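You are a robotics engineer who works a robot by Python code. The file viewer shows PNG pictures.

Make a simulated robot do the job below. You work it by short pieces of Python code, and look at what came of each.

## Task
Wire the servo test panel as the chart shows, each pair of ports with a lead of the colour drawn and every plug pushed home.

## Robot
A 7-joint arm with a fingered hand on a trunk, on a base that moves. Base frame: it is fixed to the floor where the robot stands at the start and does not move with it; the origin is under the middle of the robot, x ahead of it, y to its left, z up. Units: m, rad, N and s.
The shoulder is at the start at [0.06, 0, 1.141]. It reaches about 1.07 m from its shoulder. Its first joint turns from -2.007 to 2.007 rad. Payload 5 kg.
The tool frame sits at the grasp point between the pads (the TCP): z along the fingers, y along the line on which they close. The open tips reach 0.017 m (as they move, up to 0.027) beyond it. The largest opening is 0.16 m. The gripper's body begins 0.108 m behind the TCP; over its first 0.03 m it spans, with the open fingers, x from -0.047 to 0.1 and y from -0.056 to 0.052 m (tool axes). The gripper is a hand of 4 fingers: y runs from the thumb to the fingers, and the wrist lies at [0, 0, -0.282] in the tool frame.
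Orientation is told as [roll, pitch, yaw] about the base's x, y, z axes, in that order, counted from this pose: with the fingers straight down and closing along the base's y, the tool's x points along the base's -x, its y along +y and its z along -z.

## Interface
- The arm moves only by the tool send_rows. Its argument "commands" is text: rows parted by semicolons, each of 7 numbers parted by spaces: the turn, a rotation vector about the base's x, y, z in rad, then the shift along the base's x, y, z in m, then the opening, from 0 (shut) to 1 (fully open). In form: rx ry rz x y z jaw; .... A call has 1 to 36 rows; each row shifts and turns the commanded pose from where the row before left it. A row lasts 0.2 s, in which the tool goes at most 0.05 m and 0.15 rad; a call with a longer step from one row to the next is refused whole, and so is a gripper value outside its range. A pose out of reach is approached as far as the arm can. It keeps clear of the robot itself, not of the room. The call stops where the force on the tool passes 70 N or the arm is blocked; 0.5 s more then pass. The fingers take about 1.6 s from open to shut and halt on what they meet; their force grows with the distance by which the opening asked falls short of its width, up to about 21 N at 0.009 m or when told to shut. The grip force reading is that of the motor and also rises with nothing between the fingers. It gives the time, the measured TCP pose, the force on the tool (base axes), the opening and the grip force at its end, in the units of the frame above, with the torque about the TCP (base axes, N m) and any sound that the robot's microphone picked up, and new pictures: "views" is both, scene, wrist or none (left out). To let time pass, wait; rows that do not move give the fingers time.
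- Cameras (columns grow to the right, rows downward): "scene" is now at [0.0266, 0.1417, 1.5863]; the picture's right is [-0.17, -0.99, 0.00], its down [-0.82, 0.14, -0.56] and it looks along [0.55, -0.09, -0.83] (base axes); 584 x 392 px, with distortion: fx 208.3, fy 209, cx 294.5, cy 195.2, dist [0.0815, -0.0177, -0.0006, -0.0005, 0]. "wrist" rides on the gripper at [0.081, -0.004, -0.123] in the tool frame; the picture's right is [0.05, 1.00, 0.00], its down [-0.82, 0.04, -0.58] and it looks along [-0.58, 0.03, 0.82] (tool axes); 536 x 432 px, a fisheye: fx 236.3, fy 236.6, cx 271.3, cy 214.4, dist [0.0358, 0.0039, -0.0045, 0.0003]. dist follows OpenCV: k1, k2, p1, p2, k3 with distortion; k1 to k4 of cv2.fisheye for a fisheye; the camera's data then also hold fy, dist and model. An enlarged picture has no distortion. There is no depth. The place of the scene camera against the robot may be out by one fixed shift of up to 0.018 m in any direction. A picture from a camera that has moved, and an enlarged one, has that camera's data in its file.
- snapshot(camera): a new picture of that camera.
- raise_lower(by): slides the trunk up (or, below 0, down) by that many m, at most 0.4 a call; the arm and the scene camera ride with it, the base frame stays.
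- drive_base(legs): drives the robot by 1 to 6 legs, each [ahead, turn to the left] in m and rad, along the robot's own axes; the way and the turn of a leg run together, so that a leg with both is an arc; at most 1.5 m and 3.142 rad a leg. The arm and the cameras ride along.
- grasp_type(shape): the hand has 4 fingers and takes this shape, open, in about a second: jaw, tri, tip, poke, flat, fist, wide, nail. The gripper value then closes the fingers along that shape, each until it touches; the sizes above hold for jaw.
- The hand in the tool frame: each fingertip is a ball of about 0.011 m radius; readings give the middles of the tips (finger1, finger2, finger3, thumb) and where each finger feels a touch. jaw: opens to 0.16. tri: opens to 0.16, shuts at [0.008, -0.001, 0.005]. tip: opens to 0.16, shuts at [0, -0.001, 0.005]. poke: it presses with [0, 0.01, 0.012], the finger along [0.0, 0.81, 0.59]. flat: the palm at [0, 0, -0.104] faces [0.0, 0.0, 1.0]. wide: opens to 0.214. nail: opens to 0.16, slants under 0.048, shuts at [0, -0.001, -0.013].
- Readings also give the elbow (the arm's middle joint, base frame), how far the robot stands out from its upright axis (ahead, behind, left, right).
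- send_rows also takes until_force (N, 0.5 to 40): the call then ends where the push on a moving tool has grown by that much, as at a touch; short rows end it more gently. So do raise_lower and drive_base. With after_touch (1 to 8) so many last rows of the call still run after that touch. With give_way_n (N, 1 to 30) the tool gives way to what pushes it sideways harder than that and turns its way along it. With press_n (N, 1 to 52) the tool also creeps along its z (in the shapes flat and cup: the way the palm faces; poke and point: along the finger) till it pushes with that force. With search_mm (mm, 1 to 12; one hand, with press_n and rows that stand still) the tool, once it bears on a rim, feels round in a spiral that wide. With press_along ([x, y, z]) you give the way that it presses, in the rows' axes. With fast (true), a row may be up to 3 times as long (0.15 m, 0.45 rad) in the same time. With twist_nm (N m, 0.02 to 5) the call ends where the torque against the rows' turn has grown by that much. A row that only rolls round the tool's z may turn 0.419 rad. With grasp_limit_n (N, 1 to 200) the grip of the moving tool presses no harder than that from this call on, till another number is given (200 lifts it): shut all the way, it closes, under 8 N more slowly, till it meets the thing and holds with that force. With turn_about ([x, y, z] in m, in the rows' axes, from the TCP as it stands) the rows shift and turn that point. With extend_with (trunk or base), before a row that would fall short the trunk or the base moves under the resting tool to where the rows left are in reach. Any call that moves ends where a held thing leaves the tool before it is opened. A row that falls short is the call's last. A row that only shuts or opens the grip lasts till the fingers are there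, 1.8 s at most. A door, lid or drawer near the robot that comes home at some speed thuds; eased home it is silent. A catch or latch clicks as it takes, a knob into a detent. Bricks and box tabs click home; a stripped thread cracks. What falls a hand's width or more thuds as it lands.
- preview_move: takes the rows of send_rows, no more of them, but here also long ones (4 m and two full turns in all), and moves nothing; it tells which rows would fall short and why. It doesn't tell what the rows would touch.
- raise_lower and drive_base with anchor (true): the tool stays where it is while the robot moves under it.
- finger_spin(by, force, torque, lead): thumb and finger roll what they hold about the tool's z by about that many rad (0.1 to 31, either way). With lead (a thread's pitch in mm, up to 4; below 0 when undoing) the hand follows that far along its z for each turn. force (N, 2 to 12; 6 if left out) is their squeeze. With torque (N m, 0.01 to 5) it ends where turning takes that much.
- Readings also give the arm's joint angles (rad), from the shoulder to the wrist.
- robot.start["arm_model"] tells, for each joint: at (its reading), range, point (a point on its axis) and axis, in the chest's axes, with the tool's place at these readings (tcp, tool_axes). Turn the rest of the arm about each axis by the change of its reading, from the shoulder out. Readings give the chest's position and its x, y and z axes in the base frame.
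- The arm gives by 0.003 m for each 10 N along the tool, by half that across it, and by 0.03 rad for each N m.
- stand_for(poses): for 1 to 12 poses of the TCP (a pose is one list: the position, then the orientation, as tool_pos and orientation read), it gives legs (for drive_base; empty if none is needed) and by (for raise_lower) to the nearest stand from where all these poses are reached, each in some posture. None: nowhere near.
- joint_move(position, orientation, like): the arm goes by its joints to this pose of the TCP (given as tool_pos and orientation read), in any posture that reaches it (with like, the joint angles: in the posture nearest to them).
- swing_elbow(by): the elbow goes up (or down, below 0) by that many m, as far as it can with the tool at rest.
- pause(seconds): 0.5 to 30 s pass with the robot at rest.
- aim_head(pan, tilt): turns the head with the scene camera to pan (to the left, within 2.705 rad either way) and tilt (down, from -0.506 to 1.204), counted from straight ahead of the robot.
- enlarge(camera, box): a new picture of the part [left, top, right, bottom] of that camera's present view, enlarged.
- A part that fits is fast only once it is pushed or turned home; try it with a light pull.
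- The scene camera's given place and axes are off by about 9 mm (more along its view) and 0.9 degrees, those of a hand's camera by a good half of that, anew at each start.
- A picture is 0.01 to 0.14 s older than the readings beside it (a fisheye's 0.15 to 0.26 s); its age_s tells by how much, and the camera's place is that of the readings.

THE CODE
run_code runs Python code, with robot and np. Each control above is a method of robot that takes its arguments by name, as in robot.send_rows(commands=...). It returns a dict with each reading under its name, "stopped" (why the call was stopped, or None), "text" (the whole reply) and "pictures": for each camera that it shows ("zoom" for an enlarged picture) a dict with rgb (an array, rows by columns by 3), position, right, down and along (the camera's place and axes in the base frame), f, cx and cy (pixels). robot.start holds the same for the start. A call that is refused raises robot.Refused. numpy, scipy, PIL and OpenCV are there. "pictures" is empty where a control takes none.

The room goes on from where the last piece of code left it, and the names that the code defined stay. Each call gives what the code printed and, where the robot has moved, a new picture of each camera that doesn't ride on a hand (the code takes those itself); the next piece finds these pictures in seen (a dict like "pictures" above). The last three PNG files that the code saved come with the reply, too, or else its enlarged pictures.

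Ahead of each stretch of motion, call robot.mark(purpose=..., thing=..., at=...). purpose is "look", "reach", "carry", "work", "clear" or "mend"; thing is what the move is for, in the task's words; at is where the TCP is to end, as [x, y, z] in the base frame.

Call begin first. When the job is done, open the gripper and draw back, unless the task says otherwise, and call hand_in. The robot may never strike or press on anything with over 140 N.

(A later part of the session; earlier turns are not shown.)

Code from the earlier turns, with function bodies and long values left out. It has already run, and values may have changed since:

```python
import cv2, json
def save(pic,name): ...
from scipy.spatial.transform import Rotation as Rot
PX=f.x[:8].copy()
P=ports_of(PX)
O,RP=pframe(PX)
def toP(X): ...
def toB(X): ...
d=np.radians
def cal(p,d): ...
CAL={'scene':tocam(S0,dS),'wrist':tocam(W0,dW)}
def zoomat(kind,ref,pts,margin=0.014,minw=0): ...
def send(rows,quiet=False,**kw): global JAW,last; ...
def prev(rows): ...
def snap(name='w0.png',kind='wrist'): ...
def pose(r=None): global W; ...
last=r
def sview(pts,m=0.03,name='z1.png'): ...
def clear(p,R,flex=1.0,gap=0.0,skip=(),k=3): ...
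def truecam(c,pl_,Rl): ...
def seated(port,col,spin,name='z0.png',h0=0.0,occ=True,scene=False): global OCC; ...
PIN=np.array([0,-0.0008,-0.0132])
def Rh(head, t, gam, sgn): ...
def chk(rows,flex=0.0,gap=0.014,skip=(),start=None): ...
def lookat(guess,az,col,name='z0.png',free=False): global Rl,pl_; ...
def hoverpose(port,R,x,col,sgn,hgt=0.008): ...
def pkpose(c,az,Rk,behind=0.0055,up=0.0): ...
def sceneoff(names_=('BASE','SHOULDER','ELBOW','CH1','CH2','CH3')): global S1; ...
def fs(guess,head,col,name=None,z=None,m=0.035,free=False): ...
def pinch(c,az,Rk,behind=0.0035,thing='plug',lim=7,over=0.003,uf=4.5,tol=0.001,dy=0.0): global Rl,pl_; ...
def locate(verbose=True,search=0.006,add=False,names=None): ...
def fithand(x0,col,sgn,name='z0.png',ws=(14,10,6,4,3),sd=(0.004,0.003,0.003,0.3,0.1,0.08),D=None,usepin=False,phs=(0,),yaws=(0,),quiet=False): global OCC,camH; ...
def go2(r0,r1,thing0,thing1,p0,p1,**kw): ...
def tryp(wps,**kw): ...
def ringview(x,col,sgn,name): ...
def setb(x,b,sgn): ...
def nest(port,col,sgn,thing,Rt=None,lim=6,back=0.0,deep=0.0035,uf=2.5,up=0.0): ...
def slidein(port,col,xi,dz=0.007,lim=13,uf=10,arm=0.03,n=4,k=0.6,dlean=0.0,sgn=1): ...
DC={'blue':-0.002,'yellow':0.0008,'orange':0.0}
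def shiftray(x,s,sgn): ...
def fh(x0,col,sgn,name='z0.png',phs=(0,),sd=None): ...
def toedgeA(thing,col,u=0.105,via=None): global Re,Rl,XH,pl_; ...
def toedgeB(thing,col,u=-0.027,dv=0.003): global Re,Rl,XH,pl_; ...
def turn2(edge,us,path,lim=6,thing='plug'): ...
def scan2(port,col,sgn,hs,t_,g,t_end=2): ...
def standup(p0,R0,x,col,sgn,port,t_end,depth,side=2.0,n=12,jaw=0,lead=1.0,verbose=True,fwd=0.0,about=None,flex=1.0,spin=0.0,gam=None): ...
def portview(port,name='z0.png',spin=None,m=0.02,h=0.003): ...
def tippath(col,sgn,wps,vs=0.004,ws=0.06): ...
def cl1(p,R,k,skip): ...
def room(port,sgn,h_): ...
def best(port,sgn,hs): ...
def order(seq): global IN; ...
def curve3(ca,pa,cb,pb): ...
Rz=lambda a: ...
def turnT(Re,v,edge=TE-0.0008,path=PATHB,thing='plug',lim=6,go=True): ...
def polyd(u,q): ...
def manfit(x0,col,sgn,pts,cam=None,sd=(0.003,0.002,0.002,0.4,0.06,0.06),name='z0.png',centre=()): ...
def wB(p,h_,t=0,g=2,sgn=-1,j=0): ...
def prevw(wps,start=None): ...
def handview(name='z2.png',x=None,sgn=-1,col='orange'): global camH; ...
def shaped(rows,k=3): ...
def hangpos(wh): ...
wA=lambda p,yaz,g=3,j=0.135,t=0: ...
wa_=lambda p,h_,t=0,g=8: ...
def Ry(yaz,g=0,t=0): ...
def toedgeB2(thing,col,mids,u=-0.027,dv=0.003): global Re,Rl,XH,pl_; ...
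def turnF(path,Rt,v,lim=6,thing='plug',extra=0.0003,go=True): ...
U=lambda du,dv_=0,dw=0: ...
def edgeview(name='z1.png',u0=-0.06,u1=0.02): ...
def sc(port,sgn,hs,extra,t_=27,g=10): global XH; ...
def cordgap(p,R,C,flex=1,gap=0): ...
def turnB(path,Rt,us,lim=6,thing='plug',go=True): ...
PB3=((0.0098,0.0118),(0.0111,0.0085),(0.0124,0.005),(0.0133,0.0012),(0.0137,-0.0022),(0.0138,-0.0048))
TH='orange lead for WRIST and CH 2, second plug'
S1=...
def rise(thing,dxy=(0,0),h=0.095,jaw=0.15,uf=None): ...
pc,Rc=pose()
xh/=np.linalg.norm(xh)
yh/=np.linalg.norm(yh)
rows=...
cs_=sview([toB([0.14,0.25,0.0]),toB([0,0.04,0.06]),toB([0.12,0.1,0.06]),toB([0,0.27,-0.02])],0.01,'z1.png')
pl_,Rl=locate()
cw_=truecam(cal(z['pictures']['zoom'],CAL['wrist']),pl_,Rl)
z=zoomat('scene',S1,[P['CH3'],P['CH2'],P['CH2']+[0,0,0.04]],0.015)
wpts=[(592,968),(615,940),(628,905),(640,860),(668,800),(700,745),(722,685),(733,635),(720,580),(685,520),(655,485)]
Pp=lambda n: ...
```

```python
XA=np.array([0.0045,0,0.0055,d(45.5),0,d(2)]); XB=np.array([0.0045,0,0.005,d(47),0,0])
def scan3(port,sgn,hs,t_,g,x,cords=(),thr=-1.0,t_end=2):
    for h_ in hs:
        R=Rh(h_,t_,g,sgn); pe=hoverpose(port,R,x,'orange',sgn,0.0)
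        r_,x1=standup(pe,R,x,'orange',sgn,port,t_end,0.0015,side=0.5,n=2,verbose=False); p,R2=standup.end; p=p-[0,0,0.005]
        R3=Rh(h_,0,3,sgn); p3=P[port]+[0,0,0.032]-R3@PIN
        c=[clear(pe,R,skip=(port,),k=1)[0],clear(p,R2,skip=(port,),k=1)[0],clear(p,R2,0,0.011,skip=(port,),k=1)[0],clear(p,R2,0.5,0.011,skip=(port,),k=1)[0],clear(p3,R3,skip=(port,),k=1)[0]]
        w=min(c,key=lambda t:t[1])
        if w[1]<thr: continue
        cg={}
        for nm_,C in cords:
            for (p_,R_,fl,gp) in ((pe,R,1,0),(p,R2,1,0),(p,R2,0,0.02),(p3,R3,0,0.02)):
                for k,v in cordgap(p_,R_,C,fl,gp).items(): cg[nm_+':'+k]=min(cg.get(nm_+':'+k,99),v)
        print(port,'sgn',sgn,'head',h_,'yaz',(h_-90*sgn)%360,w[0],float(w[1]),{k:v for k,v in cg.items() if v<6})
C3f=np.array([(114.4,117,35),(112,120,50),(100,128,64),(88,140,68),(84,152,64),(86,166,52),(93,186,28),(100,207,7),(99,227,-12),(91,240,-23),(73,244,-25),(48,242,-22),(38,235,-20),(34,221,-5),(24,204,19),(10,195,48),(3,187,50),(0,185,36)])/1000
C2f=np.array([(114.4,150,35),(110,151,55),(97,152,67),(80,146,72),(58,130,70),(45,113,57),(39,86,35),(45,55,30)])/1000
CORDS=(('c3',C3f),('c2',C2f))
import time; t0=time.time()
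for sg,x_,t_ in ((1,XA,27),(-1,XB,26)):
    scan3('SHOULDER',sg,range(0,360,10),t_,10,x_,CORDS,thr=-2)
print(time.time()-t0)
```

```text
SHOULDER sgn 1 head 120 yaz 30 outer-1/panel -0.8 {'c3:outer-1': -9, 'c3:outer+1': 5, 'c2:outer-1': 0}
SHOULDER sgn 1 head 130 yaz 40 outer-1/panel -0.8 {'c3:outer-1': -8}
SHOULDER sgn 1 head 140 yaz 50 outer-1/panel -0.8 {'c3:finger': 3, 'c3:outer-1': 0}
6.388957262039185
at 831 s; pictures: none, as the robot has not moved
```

```python
scan3('SHOULDER',1,range(126,152,3),27,10,XA,CORDS,thr=-5)
print()
for sg,x_,t_ in ((1,XA,27),(-1,XB,26)):
    scan3('SHOULDER',sg,range(0,360,10),t_,10,x_,CORDS,thr=-7)
print()
for sg,x_,t_ in ((1,XA,27),(-1,XB,26)):
    scan3('CH1',sg,range(0,360,8),t_,10,x_,CORDS,thr=-3)
```

```text
SHOULDER sgn 1 head 126 yaz 36 outer-1/panel -0.8 {'c3:outer-1': -9}
SHOULDER sgn 1 head 129 yaz 39 outer-1/panel -0.8 {'c3:outer-1': -8}
SHOULDER sgn 1 head 132 yaz 42 outer-1/panel -0.8 {'c3:outer-1': -8}
SHOULDER sgn 1 head 135 yaz 45 outer-1/panel -0.8 {'c3:outer-1': -6}
SHOULDER sgn 1 head 138 yaz 48 outer-1/panel -0.8 {'c3:finger': 5, 'c3:outer-1': -3}
SHOULDER sgn 1 head 141 yaz 51 outer-1/panel -0.8 {'c3:finger': 2, 'c3:outer-1': 1}
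SHOULDER sgn 1 head 144 yaz 54 outer-1/panel -0.8 {'c3:finger': 0, 'c3:outer-1': 5}
SHOULDER sgn 1 head 147 yaz 57 finger/BASE -1.9 {'c3:finger': -2}
SHOULDER sgn 1 head 150 yaz 60 finger/BASE -3.6 {'c3:finger': -4}

SHOULDER sgn 1 head 30 yaz 300 thumb/BASE -4.7 {'c3:thumb': 1, 'c2:finger': -4, 'c2:outer+1': 1}
SHOULDER sgn 1 head 40 yaz 310 outer+1/panel -2.9 {'c2:finger': -11, 'c2:outer-1': -9, 'c2:outer+1': -3}
SHOULDER sgn 1 head 50 yaz 320 outer+1/CH3 -3.1 {'c3:outer+1': -1, 'c2:finger': -13, 'c2:outer-1': -1, 'c2:outer+1': -10}
SHOULDER sgn 1 head 80 yaz 350 outer+1/CH2 -7.0 {'c3:outer+1': -10, 'c3:outer-1': 4, 'c2:finger': -11, 'c2:outer+1': -6}
SHOULDER sgn 1 head 120 yaz 30 outer-1/panel -0.8 {'c3:outer-1': -9, 'c3:outer+1': 5, 'c2:outer-1': 0}
SHOULDER sgn 1 head 130 yaz 40 outer-1/panel -0.8 {'c3:outer-1': -8}
SHOULDER sgn 1 head 140 yaz 50 outer-1/panel -0.8 {'c3:finger': 3, 'c3:outer-1': 0}
SHOULDER sgn 1 head 150 yaz 60 finger/BASE -3.6 {'c3:finger': -4}
SHOULDER sgn 1 head 210 yaz 120 thumb/ELBOW -4.7 {'c2:thumb': -1}
SHOULDER sgn 1 head 240 yaz 150 outer+1/parts -5.5 {'c2:thumb': -10}
SHOULDER sgn 1 head 250 yaz 160 outer-1/parts -6.2 {'c2:thumb': -7}
SHOULDER sgn 1 head 260 yaz 170 outer-1/parts -6.0 {'c3:thumb': -1, 'c2:thumb': -8}
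SHOULDER sgn 1 head 270 yaz 180 outer+1/panel -2.9 {'c3:thumb': -1, 'c2:thumb': -13}
SHOULDER sgn -1 head 30 yaz 120 finger/BASE -3.6 {'c3:finger': 2, 'c2:thumb': -11}
SHOULDER sgn -1 head 40 yaz 130 outer+1/parts -4.0 {'c2:thumb': -10}
SHOULDER sgn -1 head 60 yaz 150 outer+1/panel -3.0 {'c3:thumb': 5, 'c2:thumb': -9}
SHOULDER sgn -1 head 90 yaz 180 outer-1/panel -5.2 {'c3:thumb': -8, 'c2:thumb': -13}
SHOULDER sgn -1 head 100 yaz 190 outer+1/parts -6.6 {'c3:thumb': -1, 'c2:thumb': -3}
SHOULDER sgn -1 head 110 yaz 200 outer+1/parts -7.0 {'c3:thumb': 3}
SHOULDER sgn -1 head 210 yaz 300 outer-1/panel -5.2 {'c2:outer-1': 4, 'c2:finger': 3}
SHOULDER sgn -1 head 220 yaz 310 outer-1/panel -5.2 {'c2:finger': -3, 'c2:outer-1': -9}
SHOULDER sgn -1 head 230 yaz 320 outer-1/panel -5.2 {'c3:outer+1': 3, 'c2:finger': -9, 'c2:outer-1': -9}
SHOULDER sgn -1 head 300 yaz 30 outer-1/panel -5.2 {'c3:outer-1': -11, 'c2:outer-1': -13}
SHOULDER sgn -1 head 310 yaz 40 outer-1/panel -5.2 {'c3:outer-1': -12, 'c2:outer-1': -9}
SHOULDER sgn -1 head 320 yaz 50 outer-1/panel -5.2 {'c3:outer-1': -6, 'c2:outer-1': 0}
SHOULDER sgn -1 head 330 yaz 60 outer-1/panel -5.2 {'c3:finger': 2, 'c3:outer-1': 5}

CH1 sgn 1 head 24 yaz 294 outer+1/panel -2.9 {'c3:thumb': -1, 'c3:nail': 2, 'c2:finger': 0}
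CH1 sgn 1 head 32 yaz 302 outer-1/panel -0.8 {'c3:thumb': -3, 'c3:nail': 0, 'c2:finger': 2}
CH1 sgn 1 head 40 yaz 310 outer-1/panel -0.8 {'c3:thumb': -5, 'c3:nail': 2}
CH1 sgn 1 head 48 yaz 318 outer+1/chart -2.0 {'c3:thumb': -7, 'c3:nail': 2}
CH1 sgn 1 head 112 yaz 22 outer-1/chart -2.4 {'c3:thumb': -5}
CH1 sgn 1 head 120 yaz 30 outer-1/chart -1.0 {'c3:thumb': -3, 'c2:thumb': 1}
CH1 sgn 1 head 128 yaz 38 nail/CH2 2.9 {'c3:thumb': -1, 'c2:thumb': -8}
CH1 sgn 1 head 136 yaz 46 nail/CH2 0.0 {'c3:thumb': 1, 'c2:thumb': -12}
CH1 sgn 1 head 144 yaz 54 thumb/CH2 -1.8 {'c3:thumb': 2, 'c2:thumb': -8}
CH1 sgn 1 head 224 yaz 134 thumb/CH2 -1.0 {'c3:finger': -10, 'c3:nail': 0, 'c3:outer+1': 3}
CH1 sgn 1 head 232 yaz 142 outer+1/panel -2.5 {'c3:finger': -12, 'c3:nail': 2, 'c3:outer+1': -5}
CH1 sgn 1 head 240 yaz 150 outer+1/panel -2.9 {'c3:finger': -10, 'c3:nail': 3, 'c3:outer+1': -7}
CH1 sgn 1 head 264 yaz 174 outer+1/panel -2.9 {'c3:finger': -10, 'c3:nail': 4, 'c3:outer-1': -3, 'c2:outer+1': -1}
CH1 sgn 1 head 272 yaz 182 outer+1/panel -2.9 {'c3:finger': -10, 'c3:outer-1': -11, 'c3:nail': 5, 'c2:outer+1': -7}
CH1 sgn 1 head 296 yaz 206 outer+1/panel -2.9 {'c3:finger': -10, 'c3:outer-1': 4, 'c3:nail': 1, 'c2:finger': -7, 'c2:outer+1': -6}
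CH1 sgn 1 head 304 yaz 214 outer+1/panel -2.9 {'c3:finger': -11, 'c3:nail': -1, 'c2:finger': -11, 'c2:outer+1': -9}
CH1 sgn 1 head 312 yaz 222 outer-1/ELBOW -3.0 {'c3:finger': -11, 'c3:nail': 1, 'c2:finger': -9, 'c2:outer+1': -6}
CH1 sgn -1 head 40 yaz 130 nail/CH2 -1.1 {'c3:finger': -2, 'c3:nail': 1}
CH1 sgn -1 head 48 yaz 138 nail/CH2 1.4 {'c3:finger': -5, 'c3:nail': 3, 'c3:outer+1': 3}
CH1 sgn -1 head 56 yaz 146 outer+1/panel -0.4 {'c3:finger': -7, 'c3:nail': 1, 'c3:outer+1': -6}
CH1 sgn -1 head 64 yaz 154 outer+1/panel -3.0 {'c3:finger': -8, 'c3:nail': -1, 'c3:outer+1': -11}
CH1 sgn -1 head 88 yaz 178 outer+1/panel -3.0 {'c3:finger': -11, 'c3:outer-1': -11, 'c3:nail': 4}
CH1 sgn -1 head 312 yaz 42 outer-1/chart -0.3 {'c3:thumb': 1, 'c2:thumb': -12}
CH1 sgn -1 head 320 yaz 50 thumb/CH2 -2.0 {'c3:thumb': 0, 'c2:thumb': -7}
at 831 s; pictures: none, as the robot has not moved
```

```python
print(PB3)
SO=sceneoff(('SHOULDER','CH4'))
c,az=fs(toB([-0.1016,0.2828,-0.032]),-92,'orange',name='z0.png',m=0.03)
```

```text
((0.0098, 0.0118), (0.0111, 0.0085), (0.0124, 0.005), (0.0133, 0.0012), (0.0137, -0.0022), (0.0138, -0.0048))
scene off [-0.6  0.2  0. ] 1
orange at [-100.9  282.8  -32. ] heading -91.7 pitch 0.0 roll -0.0 n 74 score 69
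at 831 s; pictures: z0.png
```

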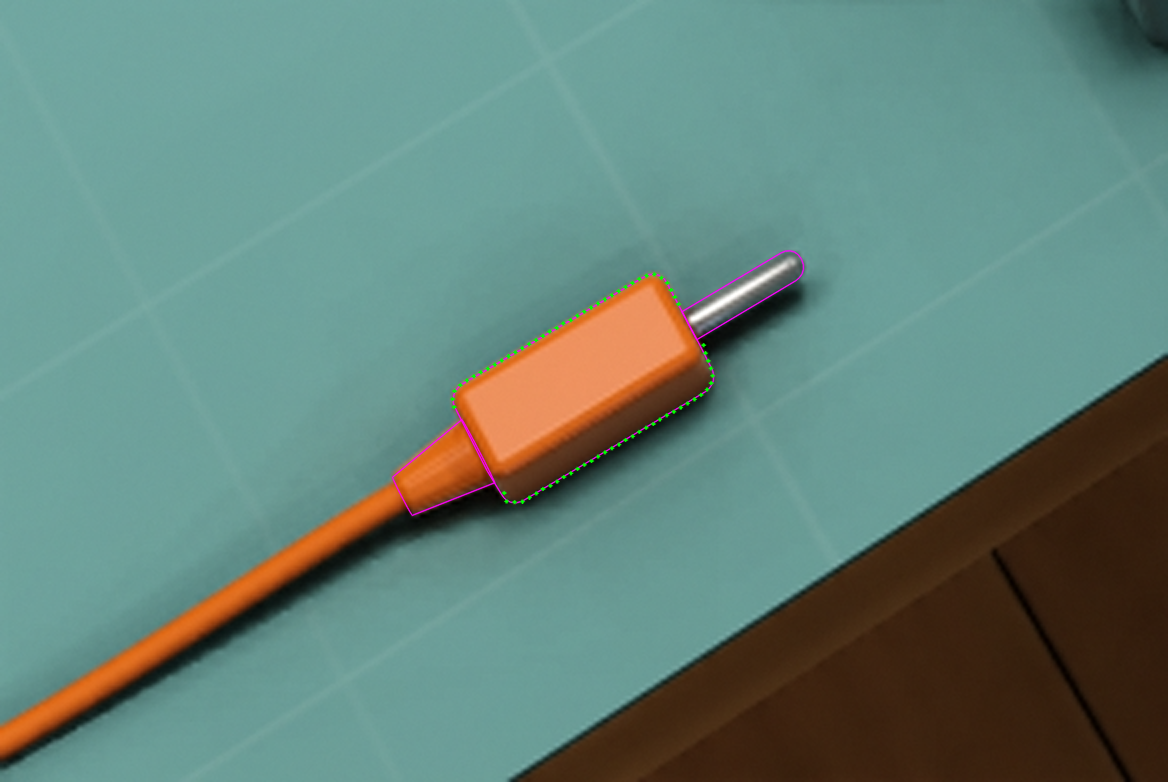

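```python
TH='orange lead for SHOULDER and CH 1, first plug'
hk=np.degrees(az-PX[3]); Rk=Rh(hk,0,3,-1); pk=pkpose(c,az,Rk,0.004,0.016)
wps=[wA([-0.065,0.085,0.135],24,-2),wA([-0.09,0.2,0.115],10,2),wA([-0.101,0.285,0.05],-1,3),(pk,Rk,0.135)]
r1=tryp(wps,jaw0=0.15,ws=0.135); chk(r1)
def cchk(rows,flex=0,gap=0.022,cords=None,start=None):
    p,R=start or pose(); o={}
    for r in rows:
        R=Rot.from_rotvec(r[:3]).as_matrix()@R; p=p+r[3:6]
        for nm_,C in (cords or CORDS):
            for k,v in cordgap(p,R,C,flex,gap).items(): o[nm_+':'+k]=min(o.get(nm_+':'+k,99),v)
    print('cords',o)
cchk(r1)
```

```text
14 every row is in reach

n 14 clear [('nail/table', 12.3), ('nail/table', 25.7), ('outer-1/panel', 46.3)] end nail/table 12.3
cords {}
at 831 s; pictures: scene
```

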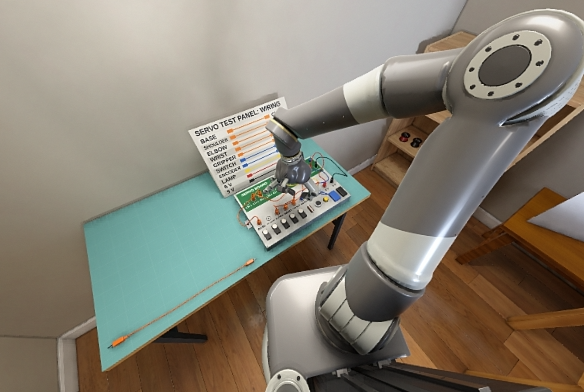

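```python
robot.mark(purpose='reach',thing=TH,at=list(pk))
send(r1)
c,az,_,_=lookat(c,az,'orange'); snap('w0.png')
```

```text
stop:  | t 833.9 TCP [-0.0992  0.2846 -0.0242] F [-0.1 -0.2 -0.7] M [-0.03 -0.01  0.04] gap 0.0216 grip 0.0 q [ 0.    0.63  0.92  2.48 -1.4   0.62  1.42]
   mean force: [0.45, 0.3, -0.5] | stops so far: 1, the hardest at 75 N
no rings
orange at [-101.5  281.1  -32. ] heading -91.8 pitch -0.0 roll 0.0 n 134 score 119
at 834 s; pictures: scene, z0.png, w0.png
```

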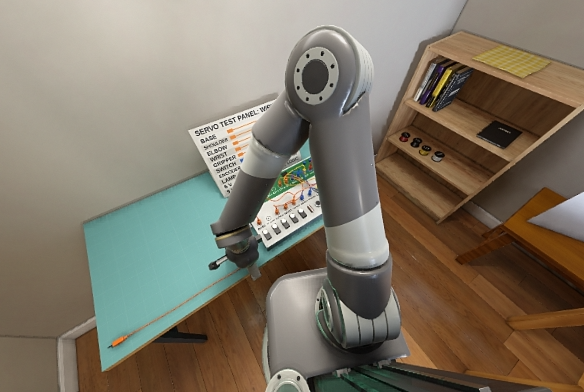

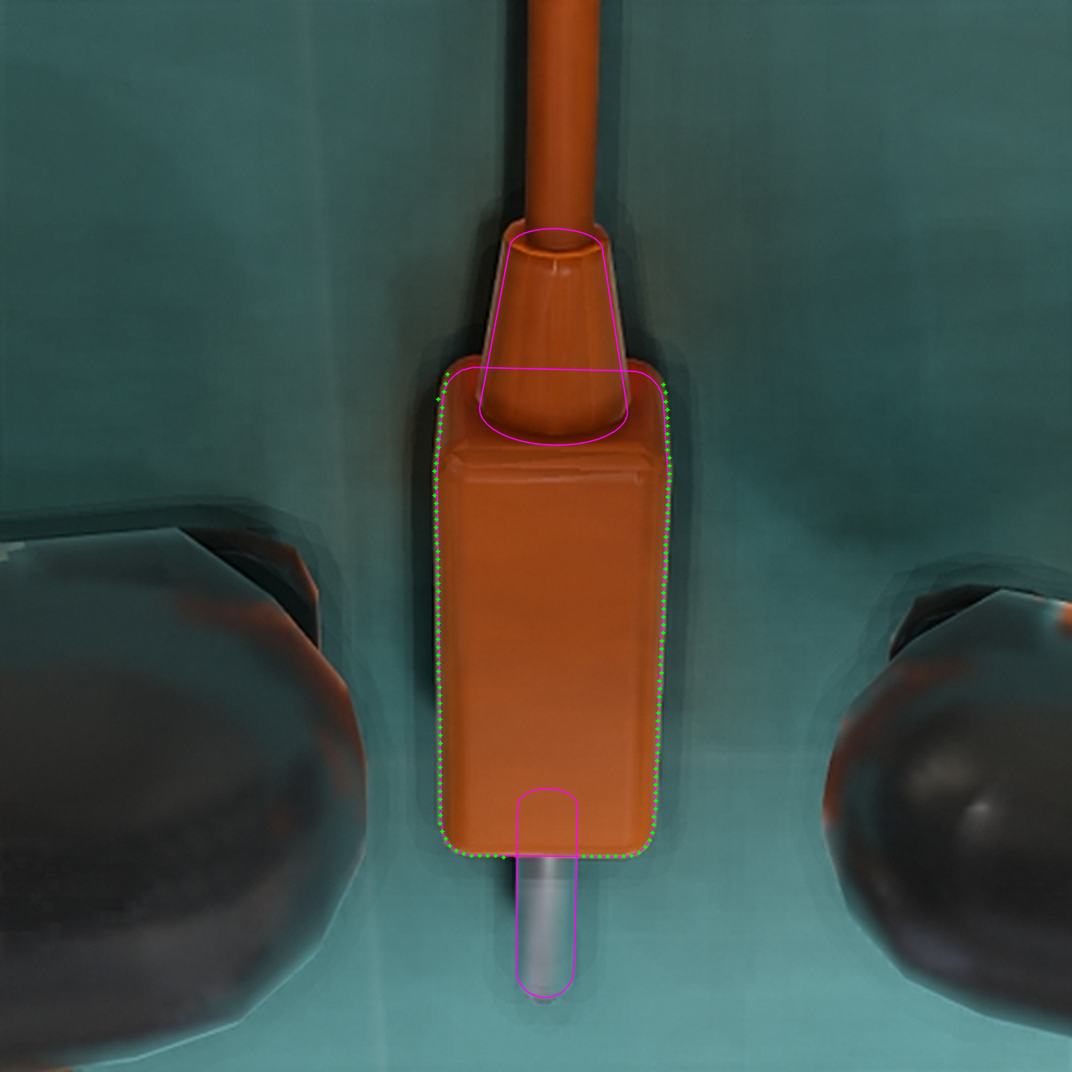

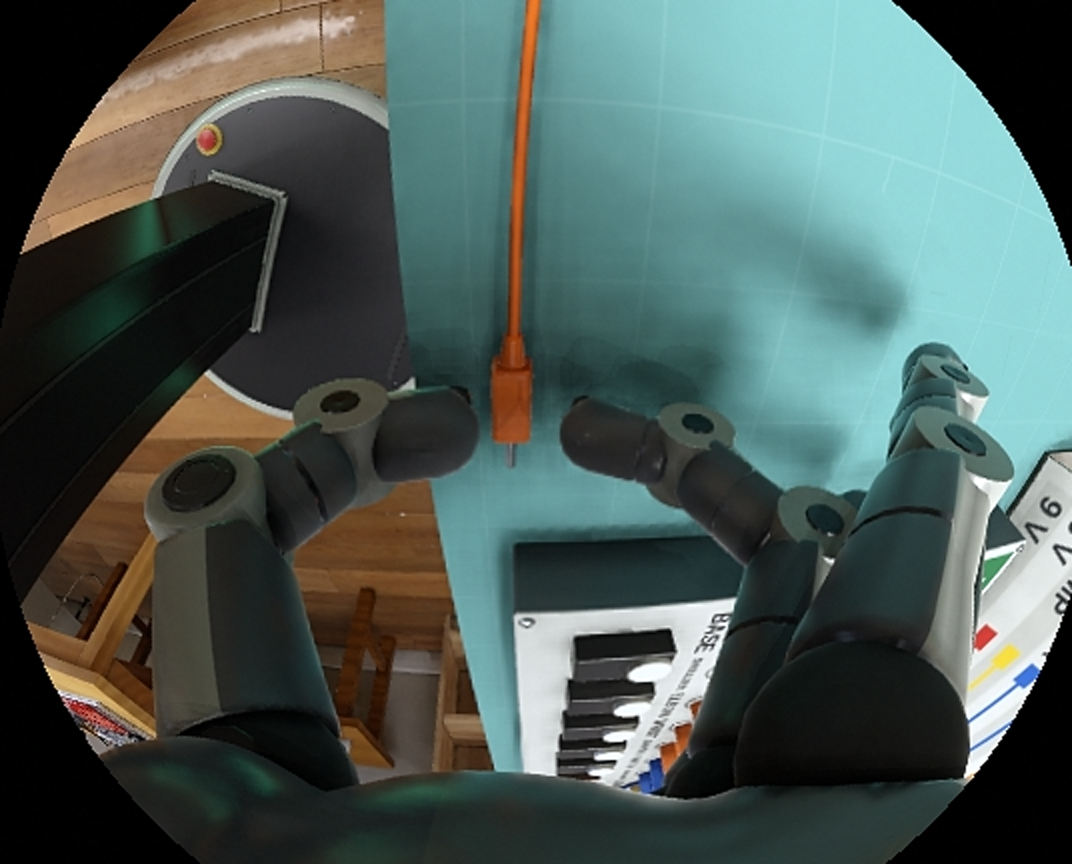

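```python
Rk=Rh(np.degrees(az-PX[3]),0,3,-1)
ok=pinch(c,az,Rk,0.0044,TH)
if ok: XH=fithand([0.004,0,0.005,0,0,0],'orange',-1,yaws=(0,))
snap('w0.png'); print(last['fingertips'])
```

```text
stop: stopped in row 7: the force on the tool changed by as much as was aske | t 836.0 TCP [-0.1013  0.2848 -0.0368] F [-0.1 -0.4  4.3] M [0.   0.08 0.02] gap 0.0214 grip 0.1 q [-0.04  0.66  0.87  2.48 -1.46  0.6   1.48]
   touch: [-, -, -, [-0.0001, -0.0228, -0.0015]] | stops so far: 1, the hardest at 75 N
above the aim by 2.8 mm
TOO HIGH, not shut
[[0.03, 0.1251, -0.015], [-0.0001, 0.0204, -0.0115], [-0.0306, 0.1235, -0.015], [0.0, -0.0229, -0.0143]]
at 836 s; pictures: scene, z0.png, w0.png
```

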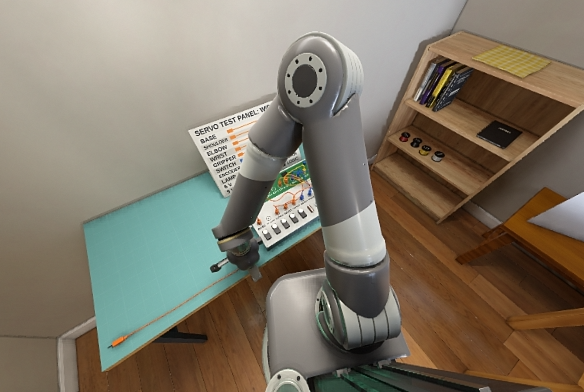

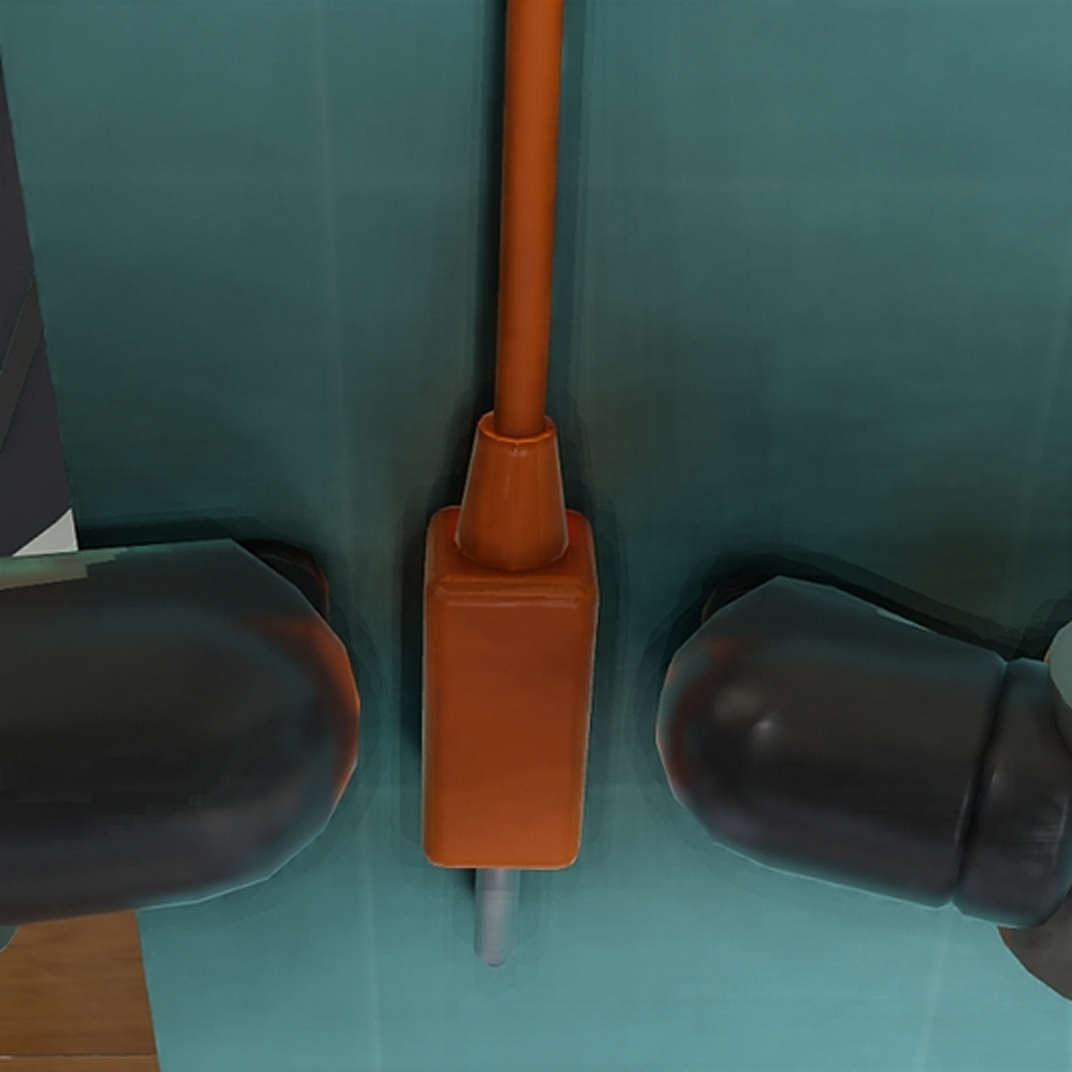

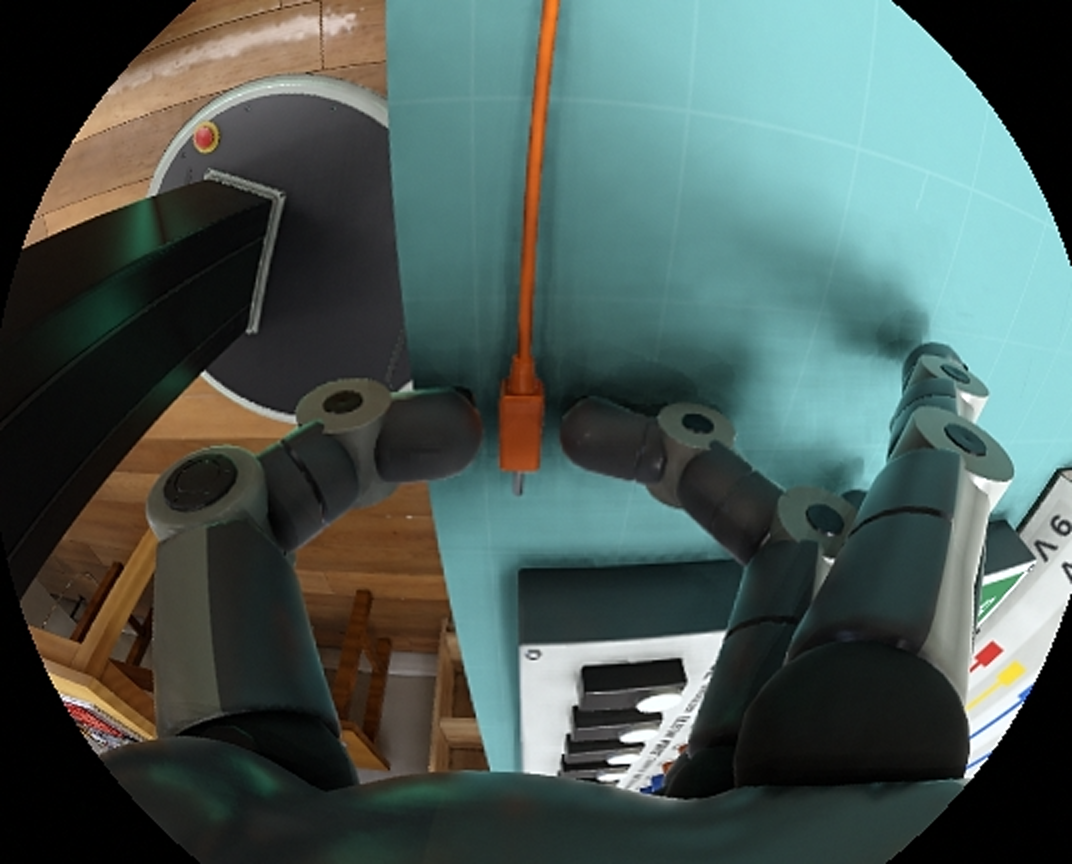

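```python
send([[0,0,0,0,0,0,0]],grasp_limit_n=7,press_n=4)
XH=fithand([0.004,0,0.005,0,0,0],'orange',-1,yaws=(0,))
snap('w0.png'); print(last['fingertips'])
```

```text
stop:  | t 837.9 TCP [-0.0983  0.2851 -0.0373] F [2.6 0.2 7. ] M [-0.04 -0.62  0.01] gap 0.0077 grip 6.9 q [-0.06  0.65  0.86  2.49 -1.5   0.6   1.53]
   touch: [[0.0299, 0.1068, 0.0074], [0.0002, 0.0053, -0.0129], [-0.03, 0.1073, 0.0071], [0.0008, -0.0077, -0.0128]] | stops so far: 1, the hardest at 75 N
in hand: behind 2.7 side -0.2 off 6.0 mm; pivot -1.9 yaw -0.5 roll -3.7 deg; n=99 score=84
[[0.0299, 0.1069, -0.0013], [-0.0002, 0.0135, -0.0131], [-0.0298, 0.1087, -0.0019], [-0.0002, -0.018, -0.0143]]
at 838 s; pictures: scene, z0.png, w0.png
```

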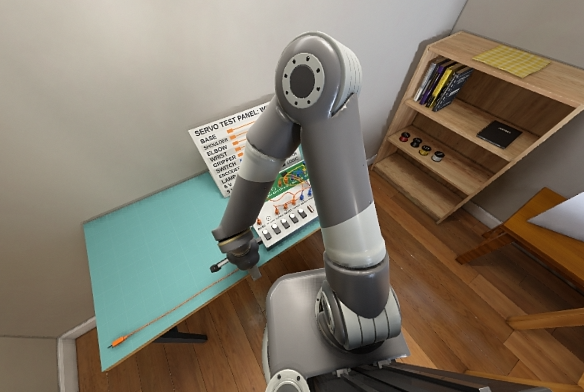

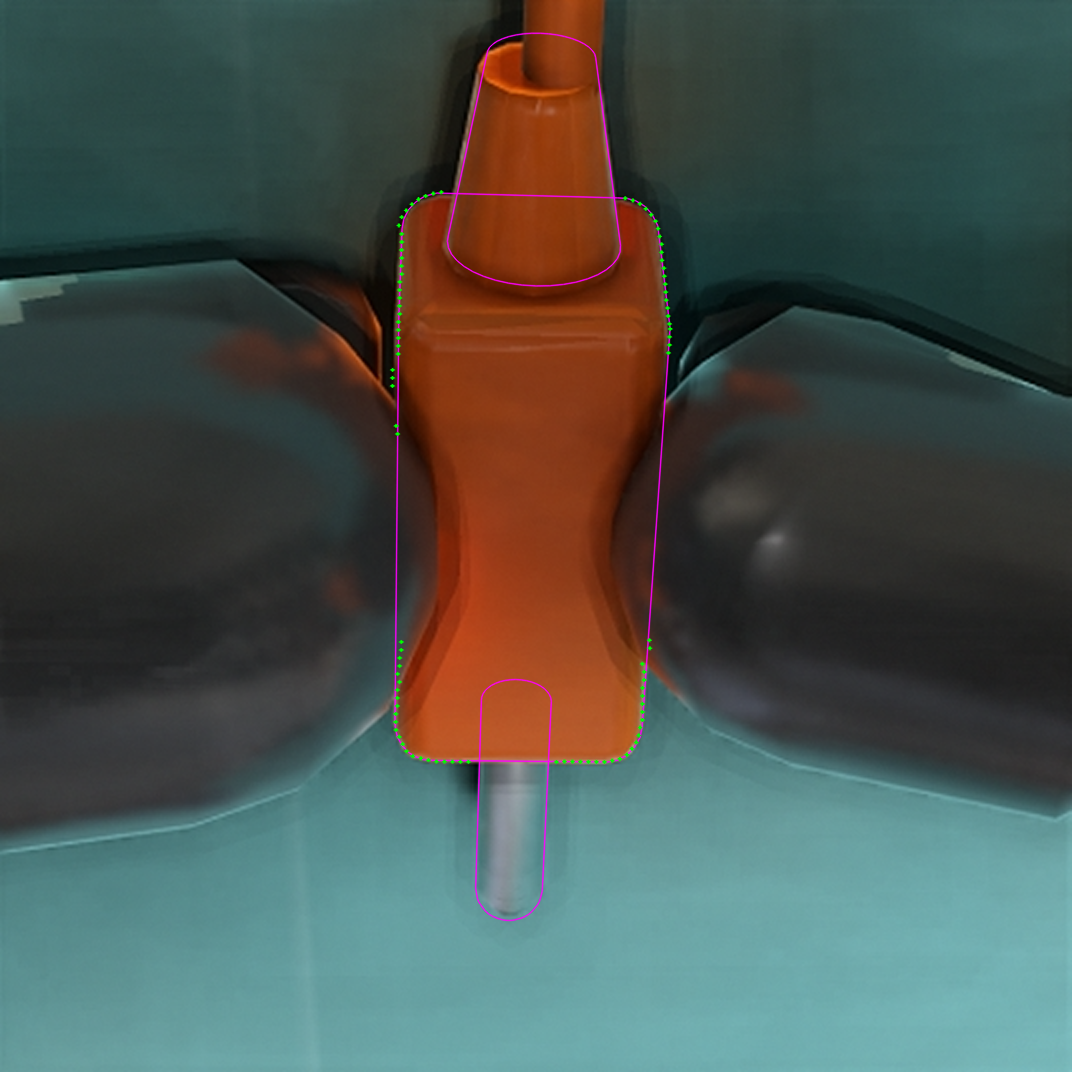

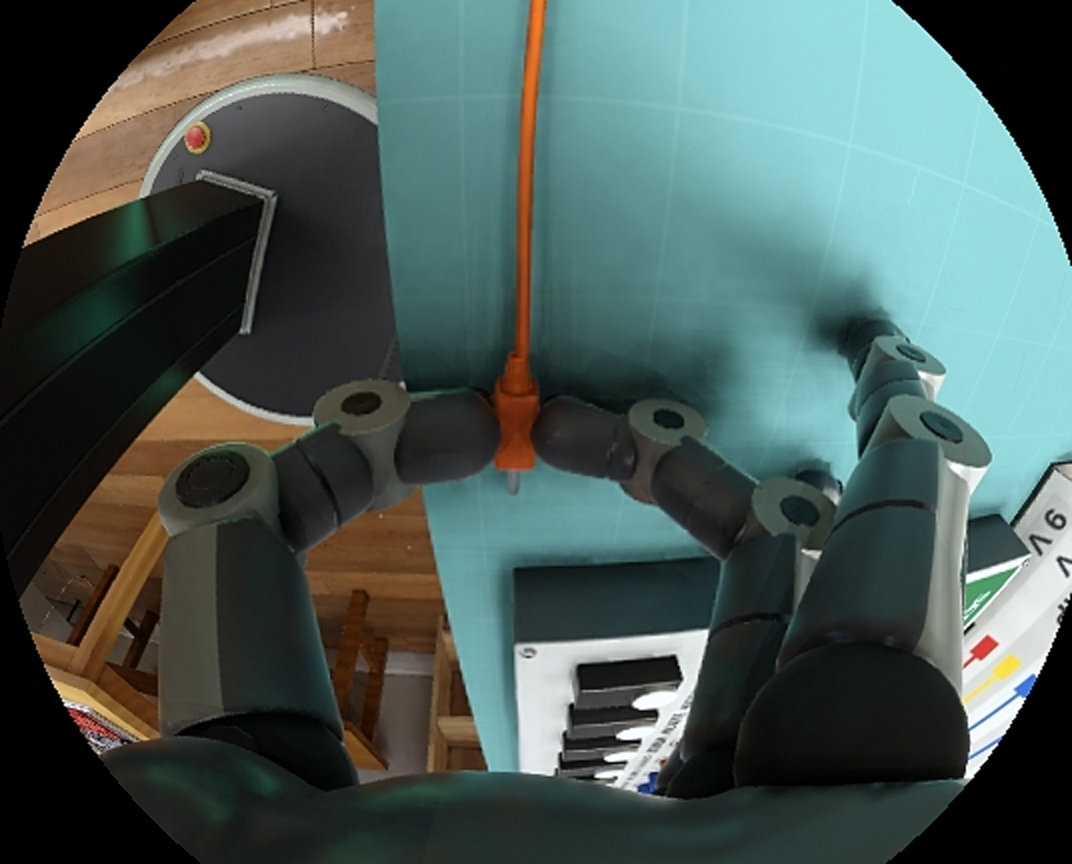

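```python
print(last["joints allow a turn about the tool's z of"],DC)
x_=fh(shiftray(XH,DC['orange'],-1),'orange',-1,name='z2.png')
toedgeB2(TH,'orange',[([-0.09,0.283,0.04],0.12),([-0.066,0.275,0.08],0.42),([-0.068,0.24,0.085],0.72),([-0.082,0.208,0.06],0.93)],u=-0.0865)
```

```text
[3.84, -4.363] {'blue': -0.002, 'yellow': 0.0008, 'orange': 0.0}
in hand: behind 2.6 side -0.2 off 6.1 mm; pivot -2.9 yaw -0.4 roll -3.6 deg
n 29 clear [('outer+1/table', 1.1), ('nail/panel', 6.9), ('nail/panel', 15.3)] end nail/panel 6.9
stop:  | t 844.0 TCP [-0.0862  0.2227  0.0022] F [ 0.4 -0.3 -1.4] M [-0.   -0.01  0.01] gap 0.0076 grip 7.1 q [ 0.48  0.95  1.28  2.39 -1.48  1.16 -2.23]
   mean force: [0.13, -0.02, -0.18] | touch: [-, [-0.0002, 0.0052, -0.0125], -, [0.0008, -0.0075, -0.0133]] | stops so far: 1, the hardest at 75 N
in hand: behind 3.0 side -0.3 off 6.0 mm; pivot -1.2 yaw -0.7 roll -2.3 deg; n=99 score=90
rings 2 shift [ 0.2 -1.9  0.4] rot [ 0.5  0.1 -4.1] rms 0.8
[-0.08525897  0.21926127  0.01587598]
at 844 s; pictures: scene, z2.png, z0.png, z1.png
```

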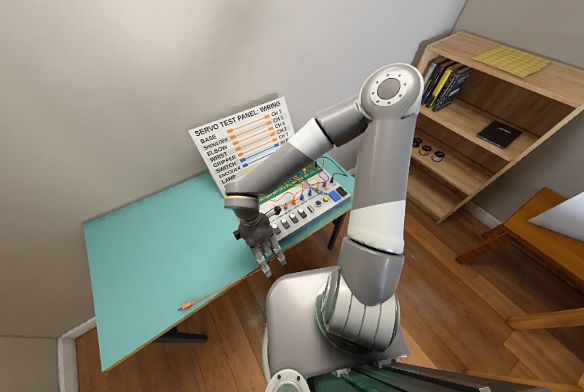

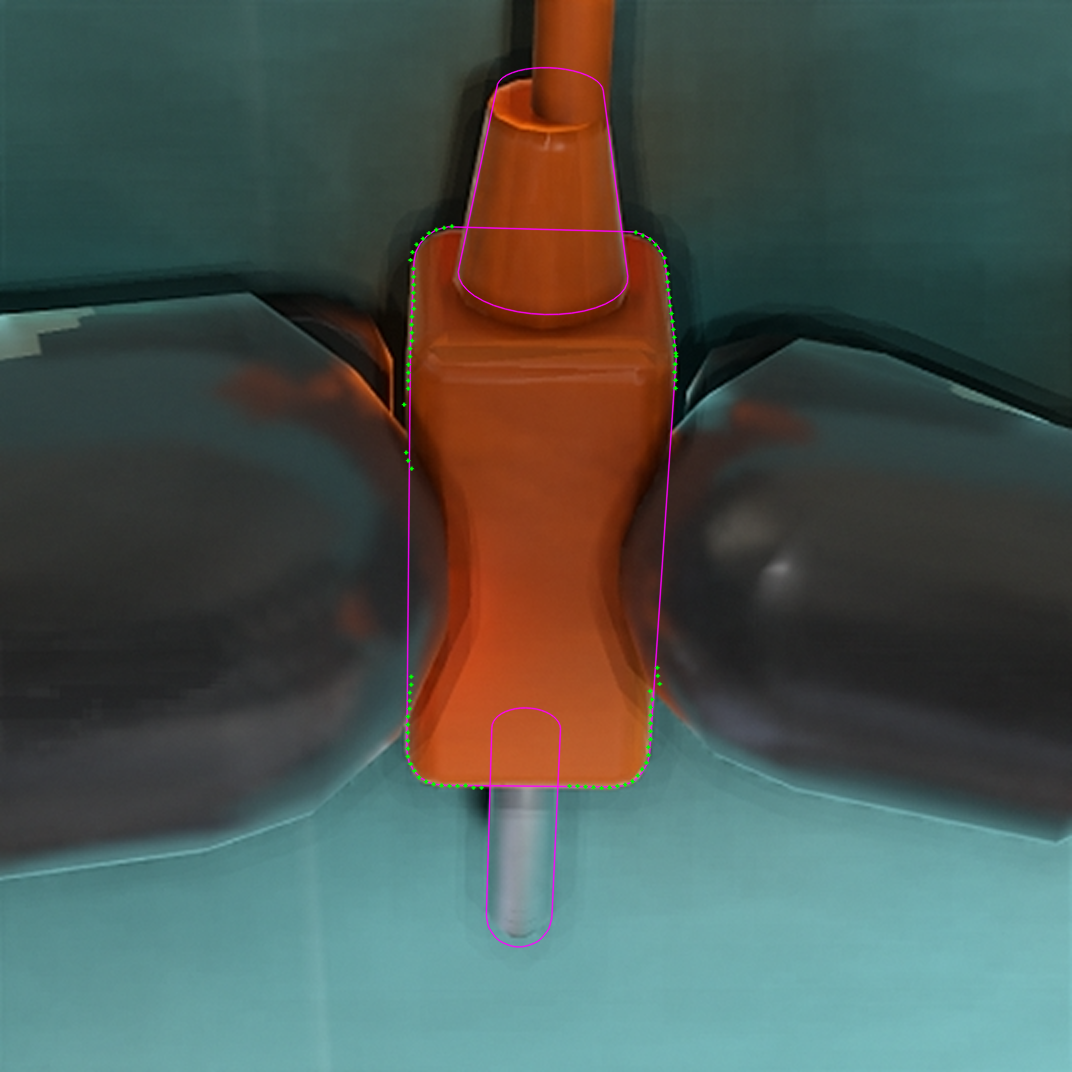

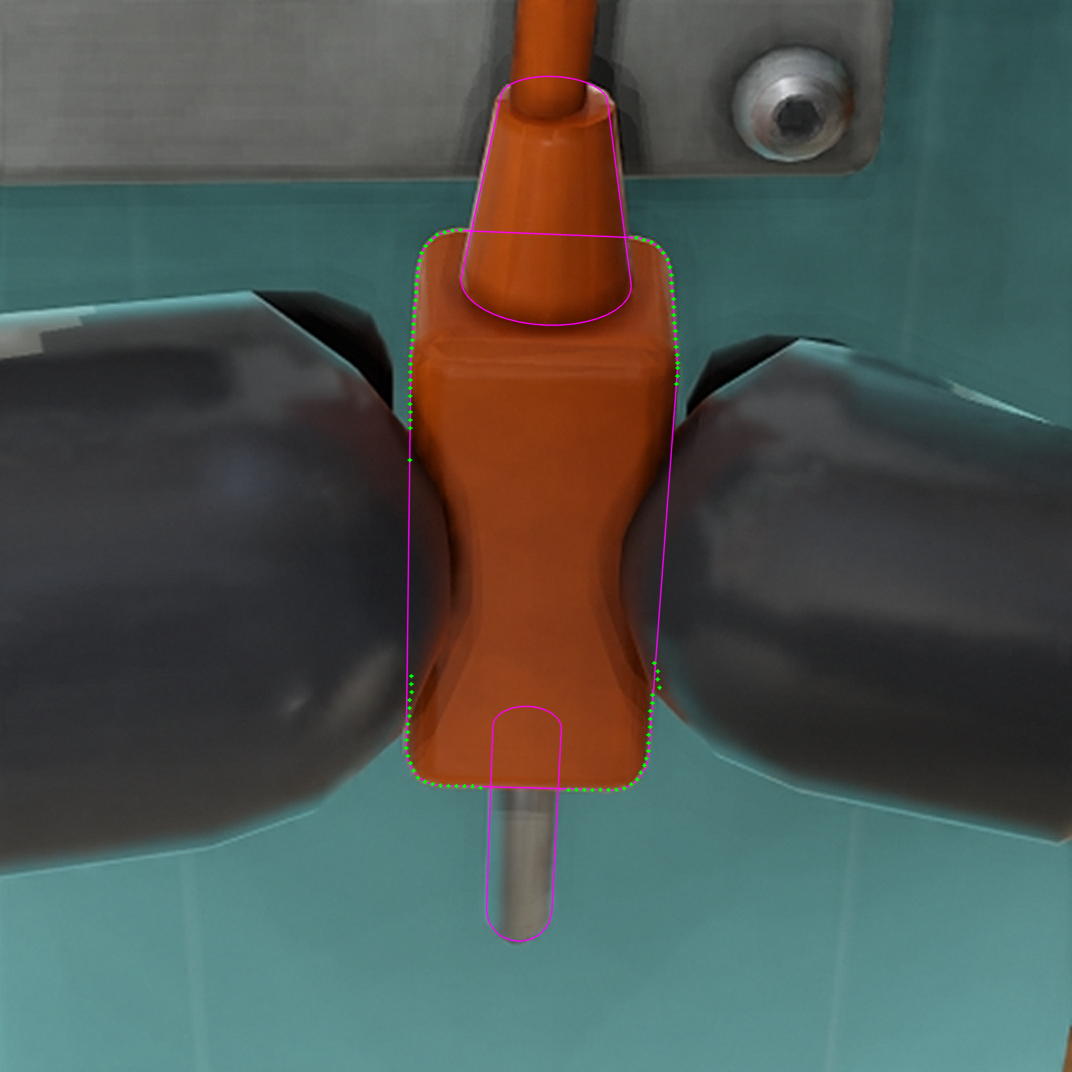

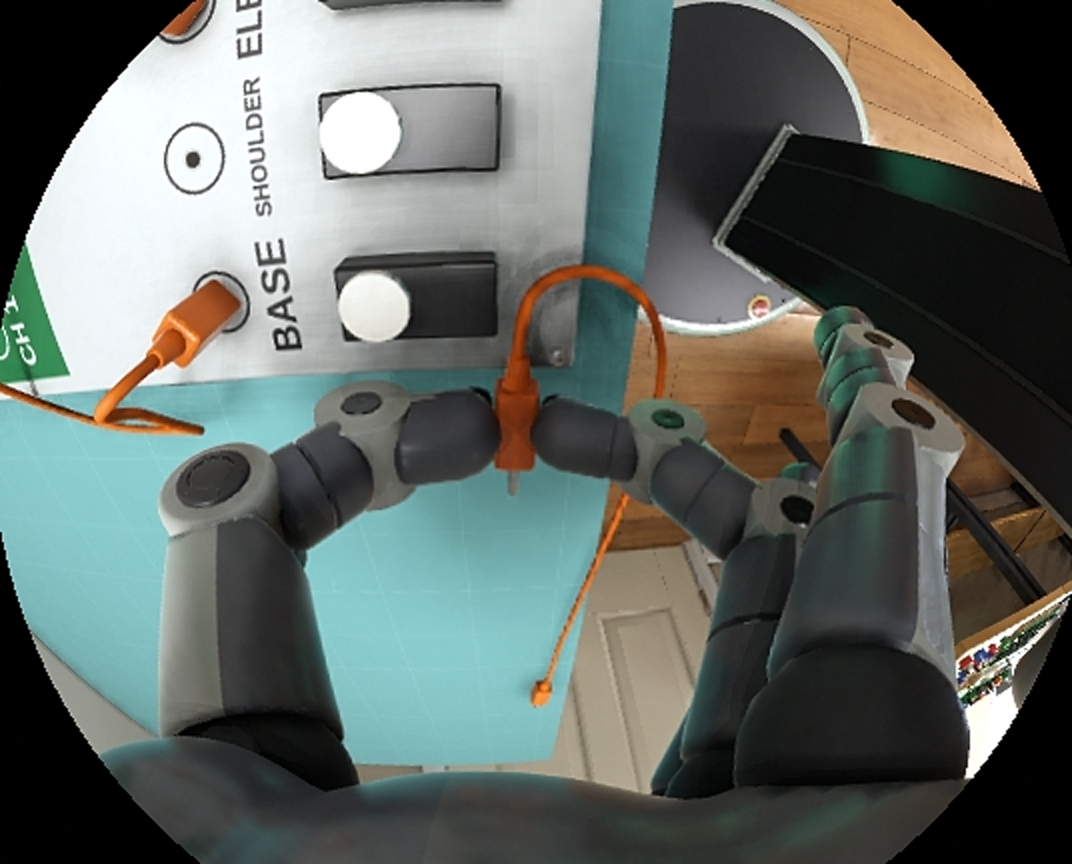

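```python
edgeview('z1.png',-0.1,-0.02)
rows=turnB(PB3,Rh(94,0,7,-1),np.linspace(-0.084,-0.0865,6),thing=TH,go=False); print((rows[:,3:6]@RP*1000).round(1))
```

```text
n 8 clear [('finger/panel', 0.7), ('thumb/panel', 0.9), ('finger/panel', 0.9)] end finger/panel 1.0
every row is in reach
fingerti
[[ 1.2 -0.  -4.1]
 [-0.6  1.2 -3.3]
 [-0.5  1.3 -3.5]
 [-0.5  0.9 -3.8]
 [-0.5  0.4 -3.4]
 [-0.5  0.1 -2.6]
 [ 0.   0.   0. ]
 [ 0.   0.   0. ]]
at 844 s; pictures: scene, z1.png
```

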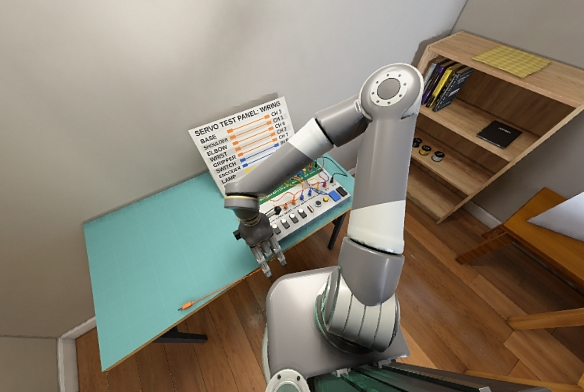

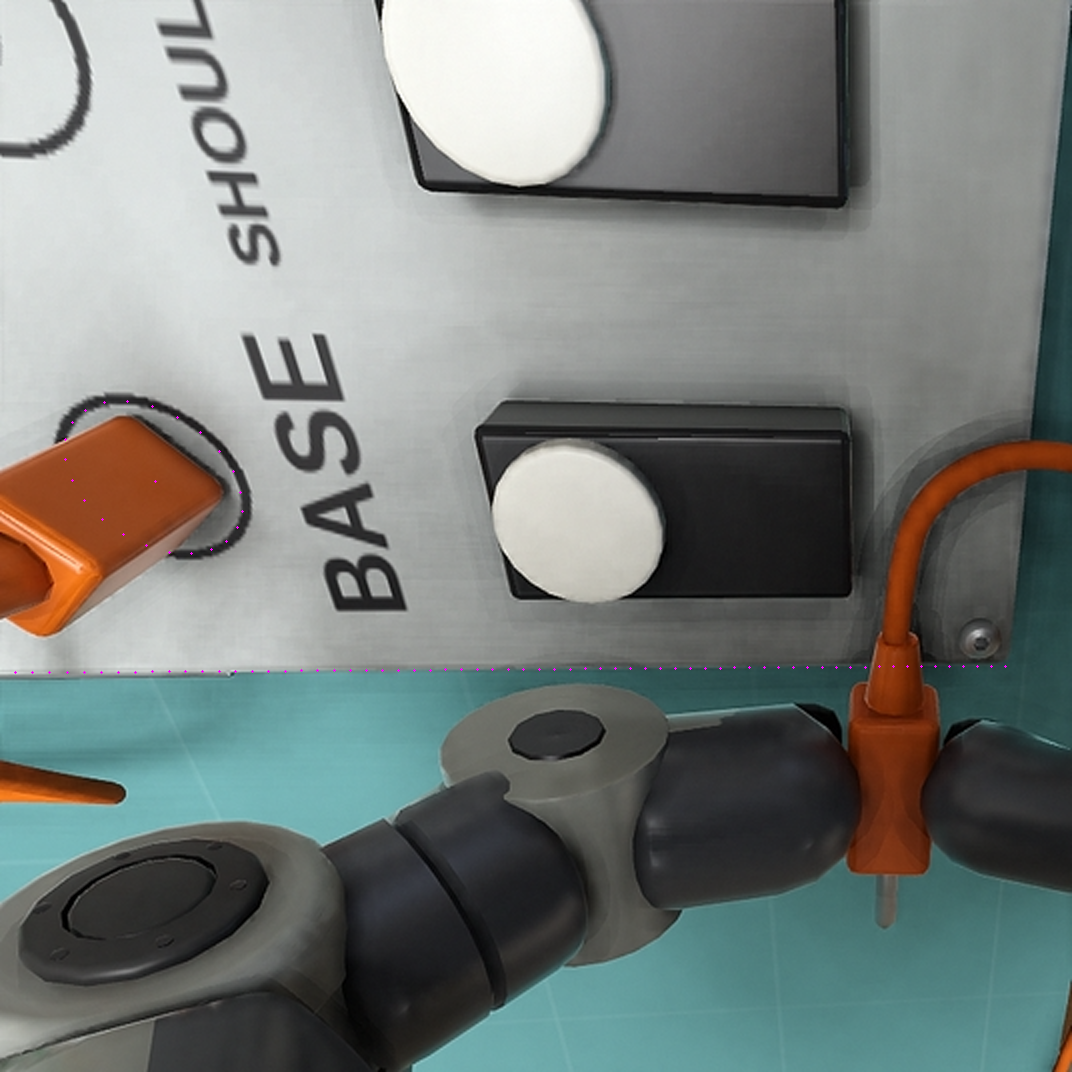

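```python
r=turnB(PB3,Rh(94,0,7,-1),np.linspace(-0.084,-0.0865,6),thing=TH)
x=np.array([0.004,0,0.0055,d(48),0,d(-2)]); handview('z2.png',x=x)
```

```text
n 8 clear [('finger/panel', 0.7), ('thumb/panel', 0.9), ('finger/panel', 0.9)] end finger/panel 1.0
every row is in reach
fingerti
stop:  | t 846.0 TCP [-0.0894  0.2248 -0.0168] F [-0.1 -0.3  0.3] M [-0.01 -0.02  0.03] gap 0.0068 grip 5.9 q [ 0.43  0.99  1.23  2.38 -1.53  1.15 -2.25]
   mean force: [-0.05, 1.49, -0.36] | touch: [-, [-0.0002, 0.0044, -0.008], -, [-0.0008, -0.0074, -0.0101]] | stops so far: 1, the hardest at 75 N
at 846 s; pictures: scene, z2.png
```

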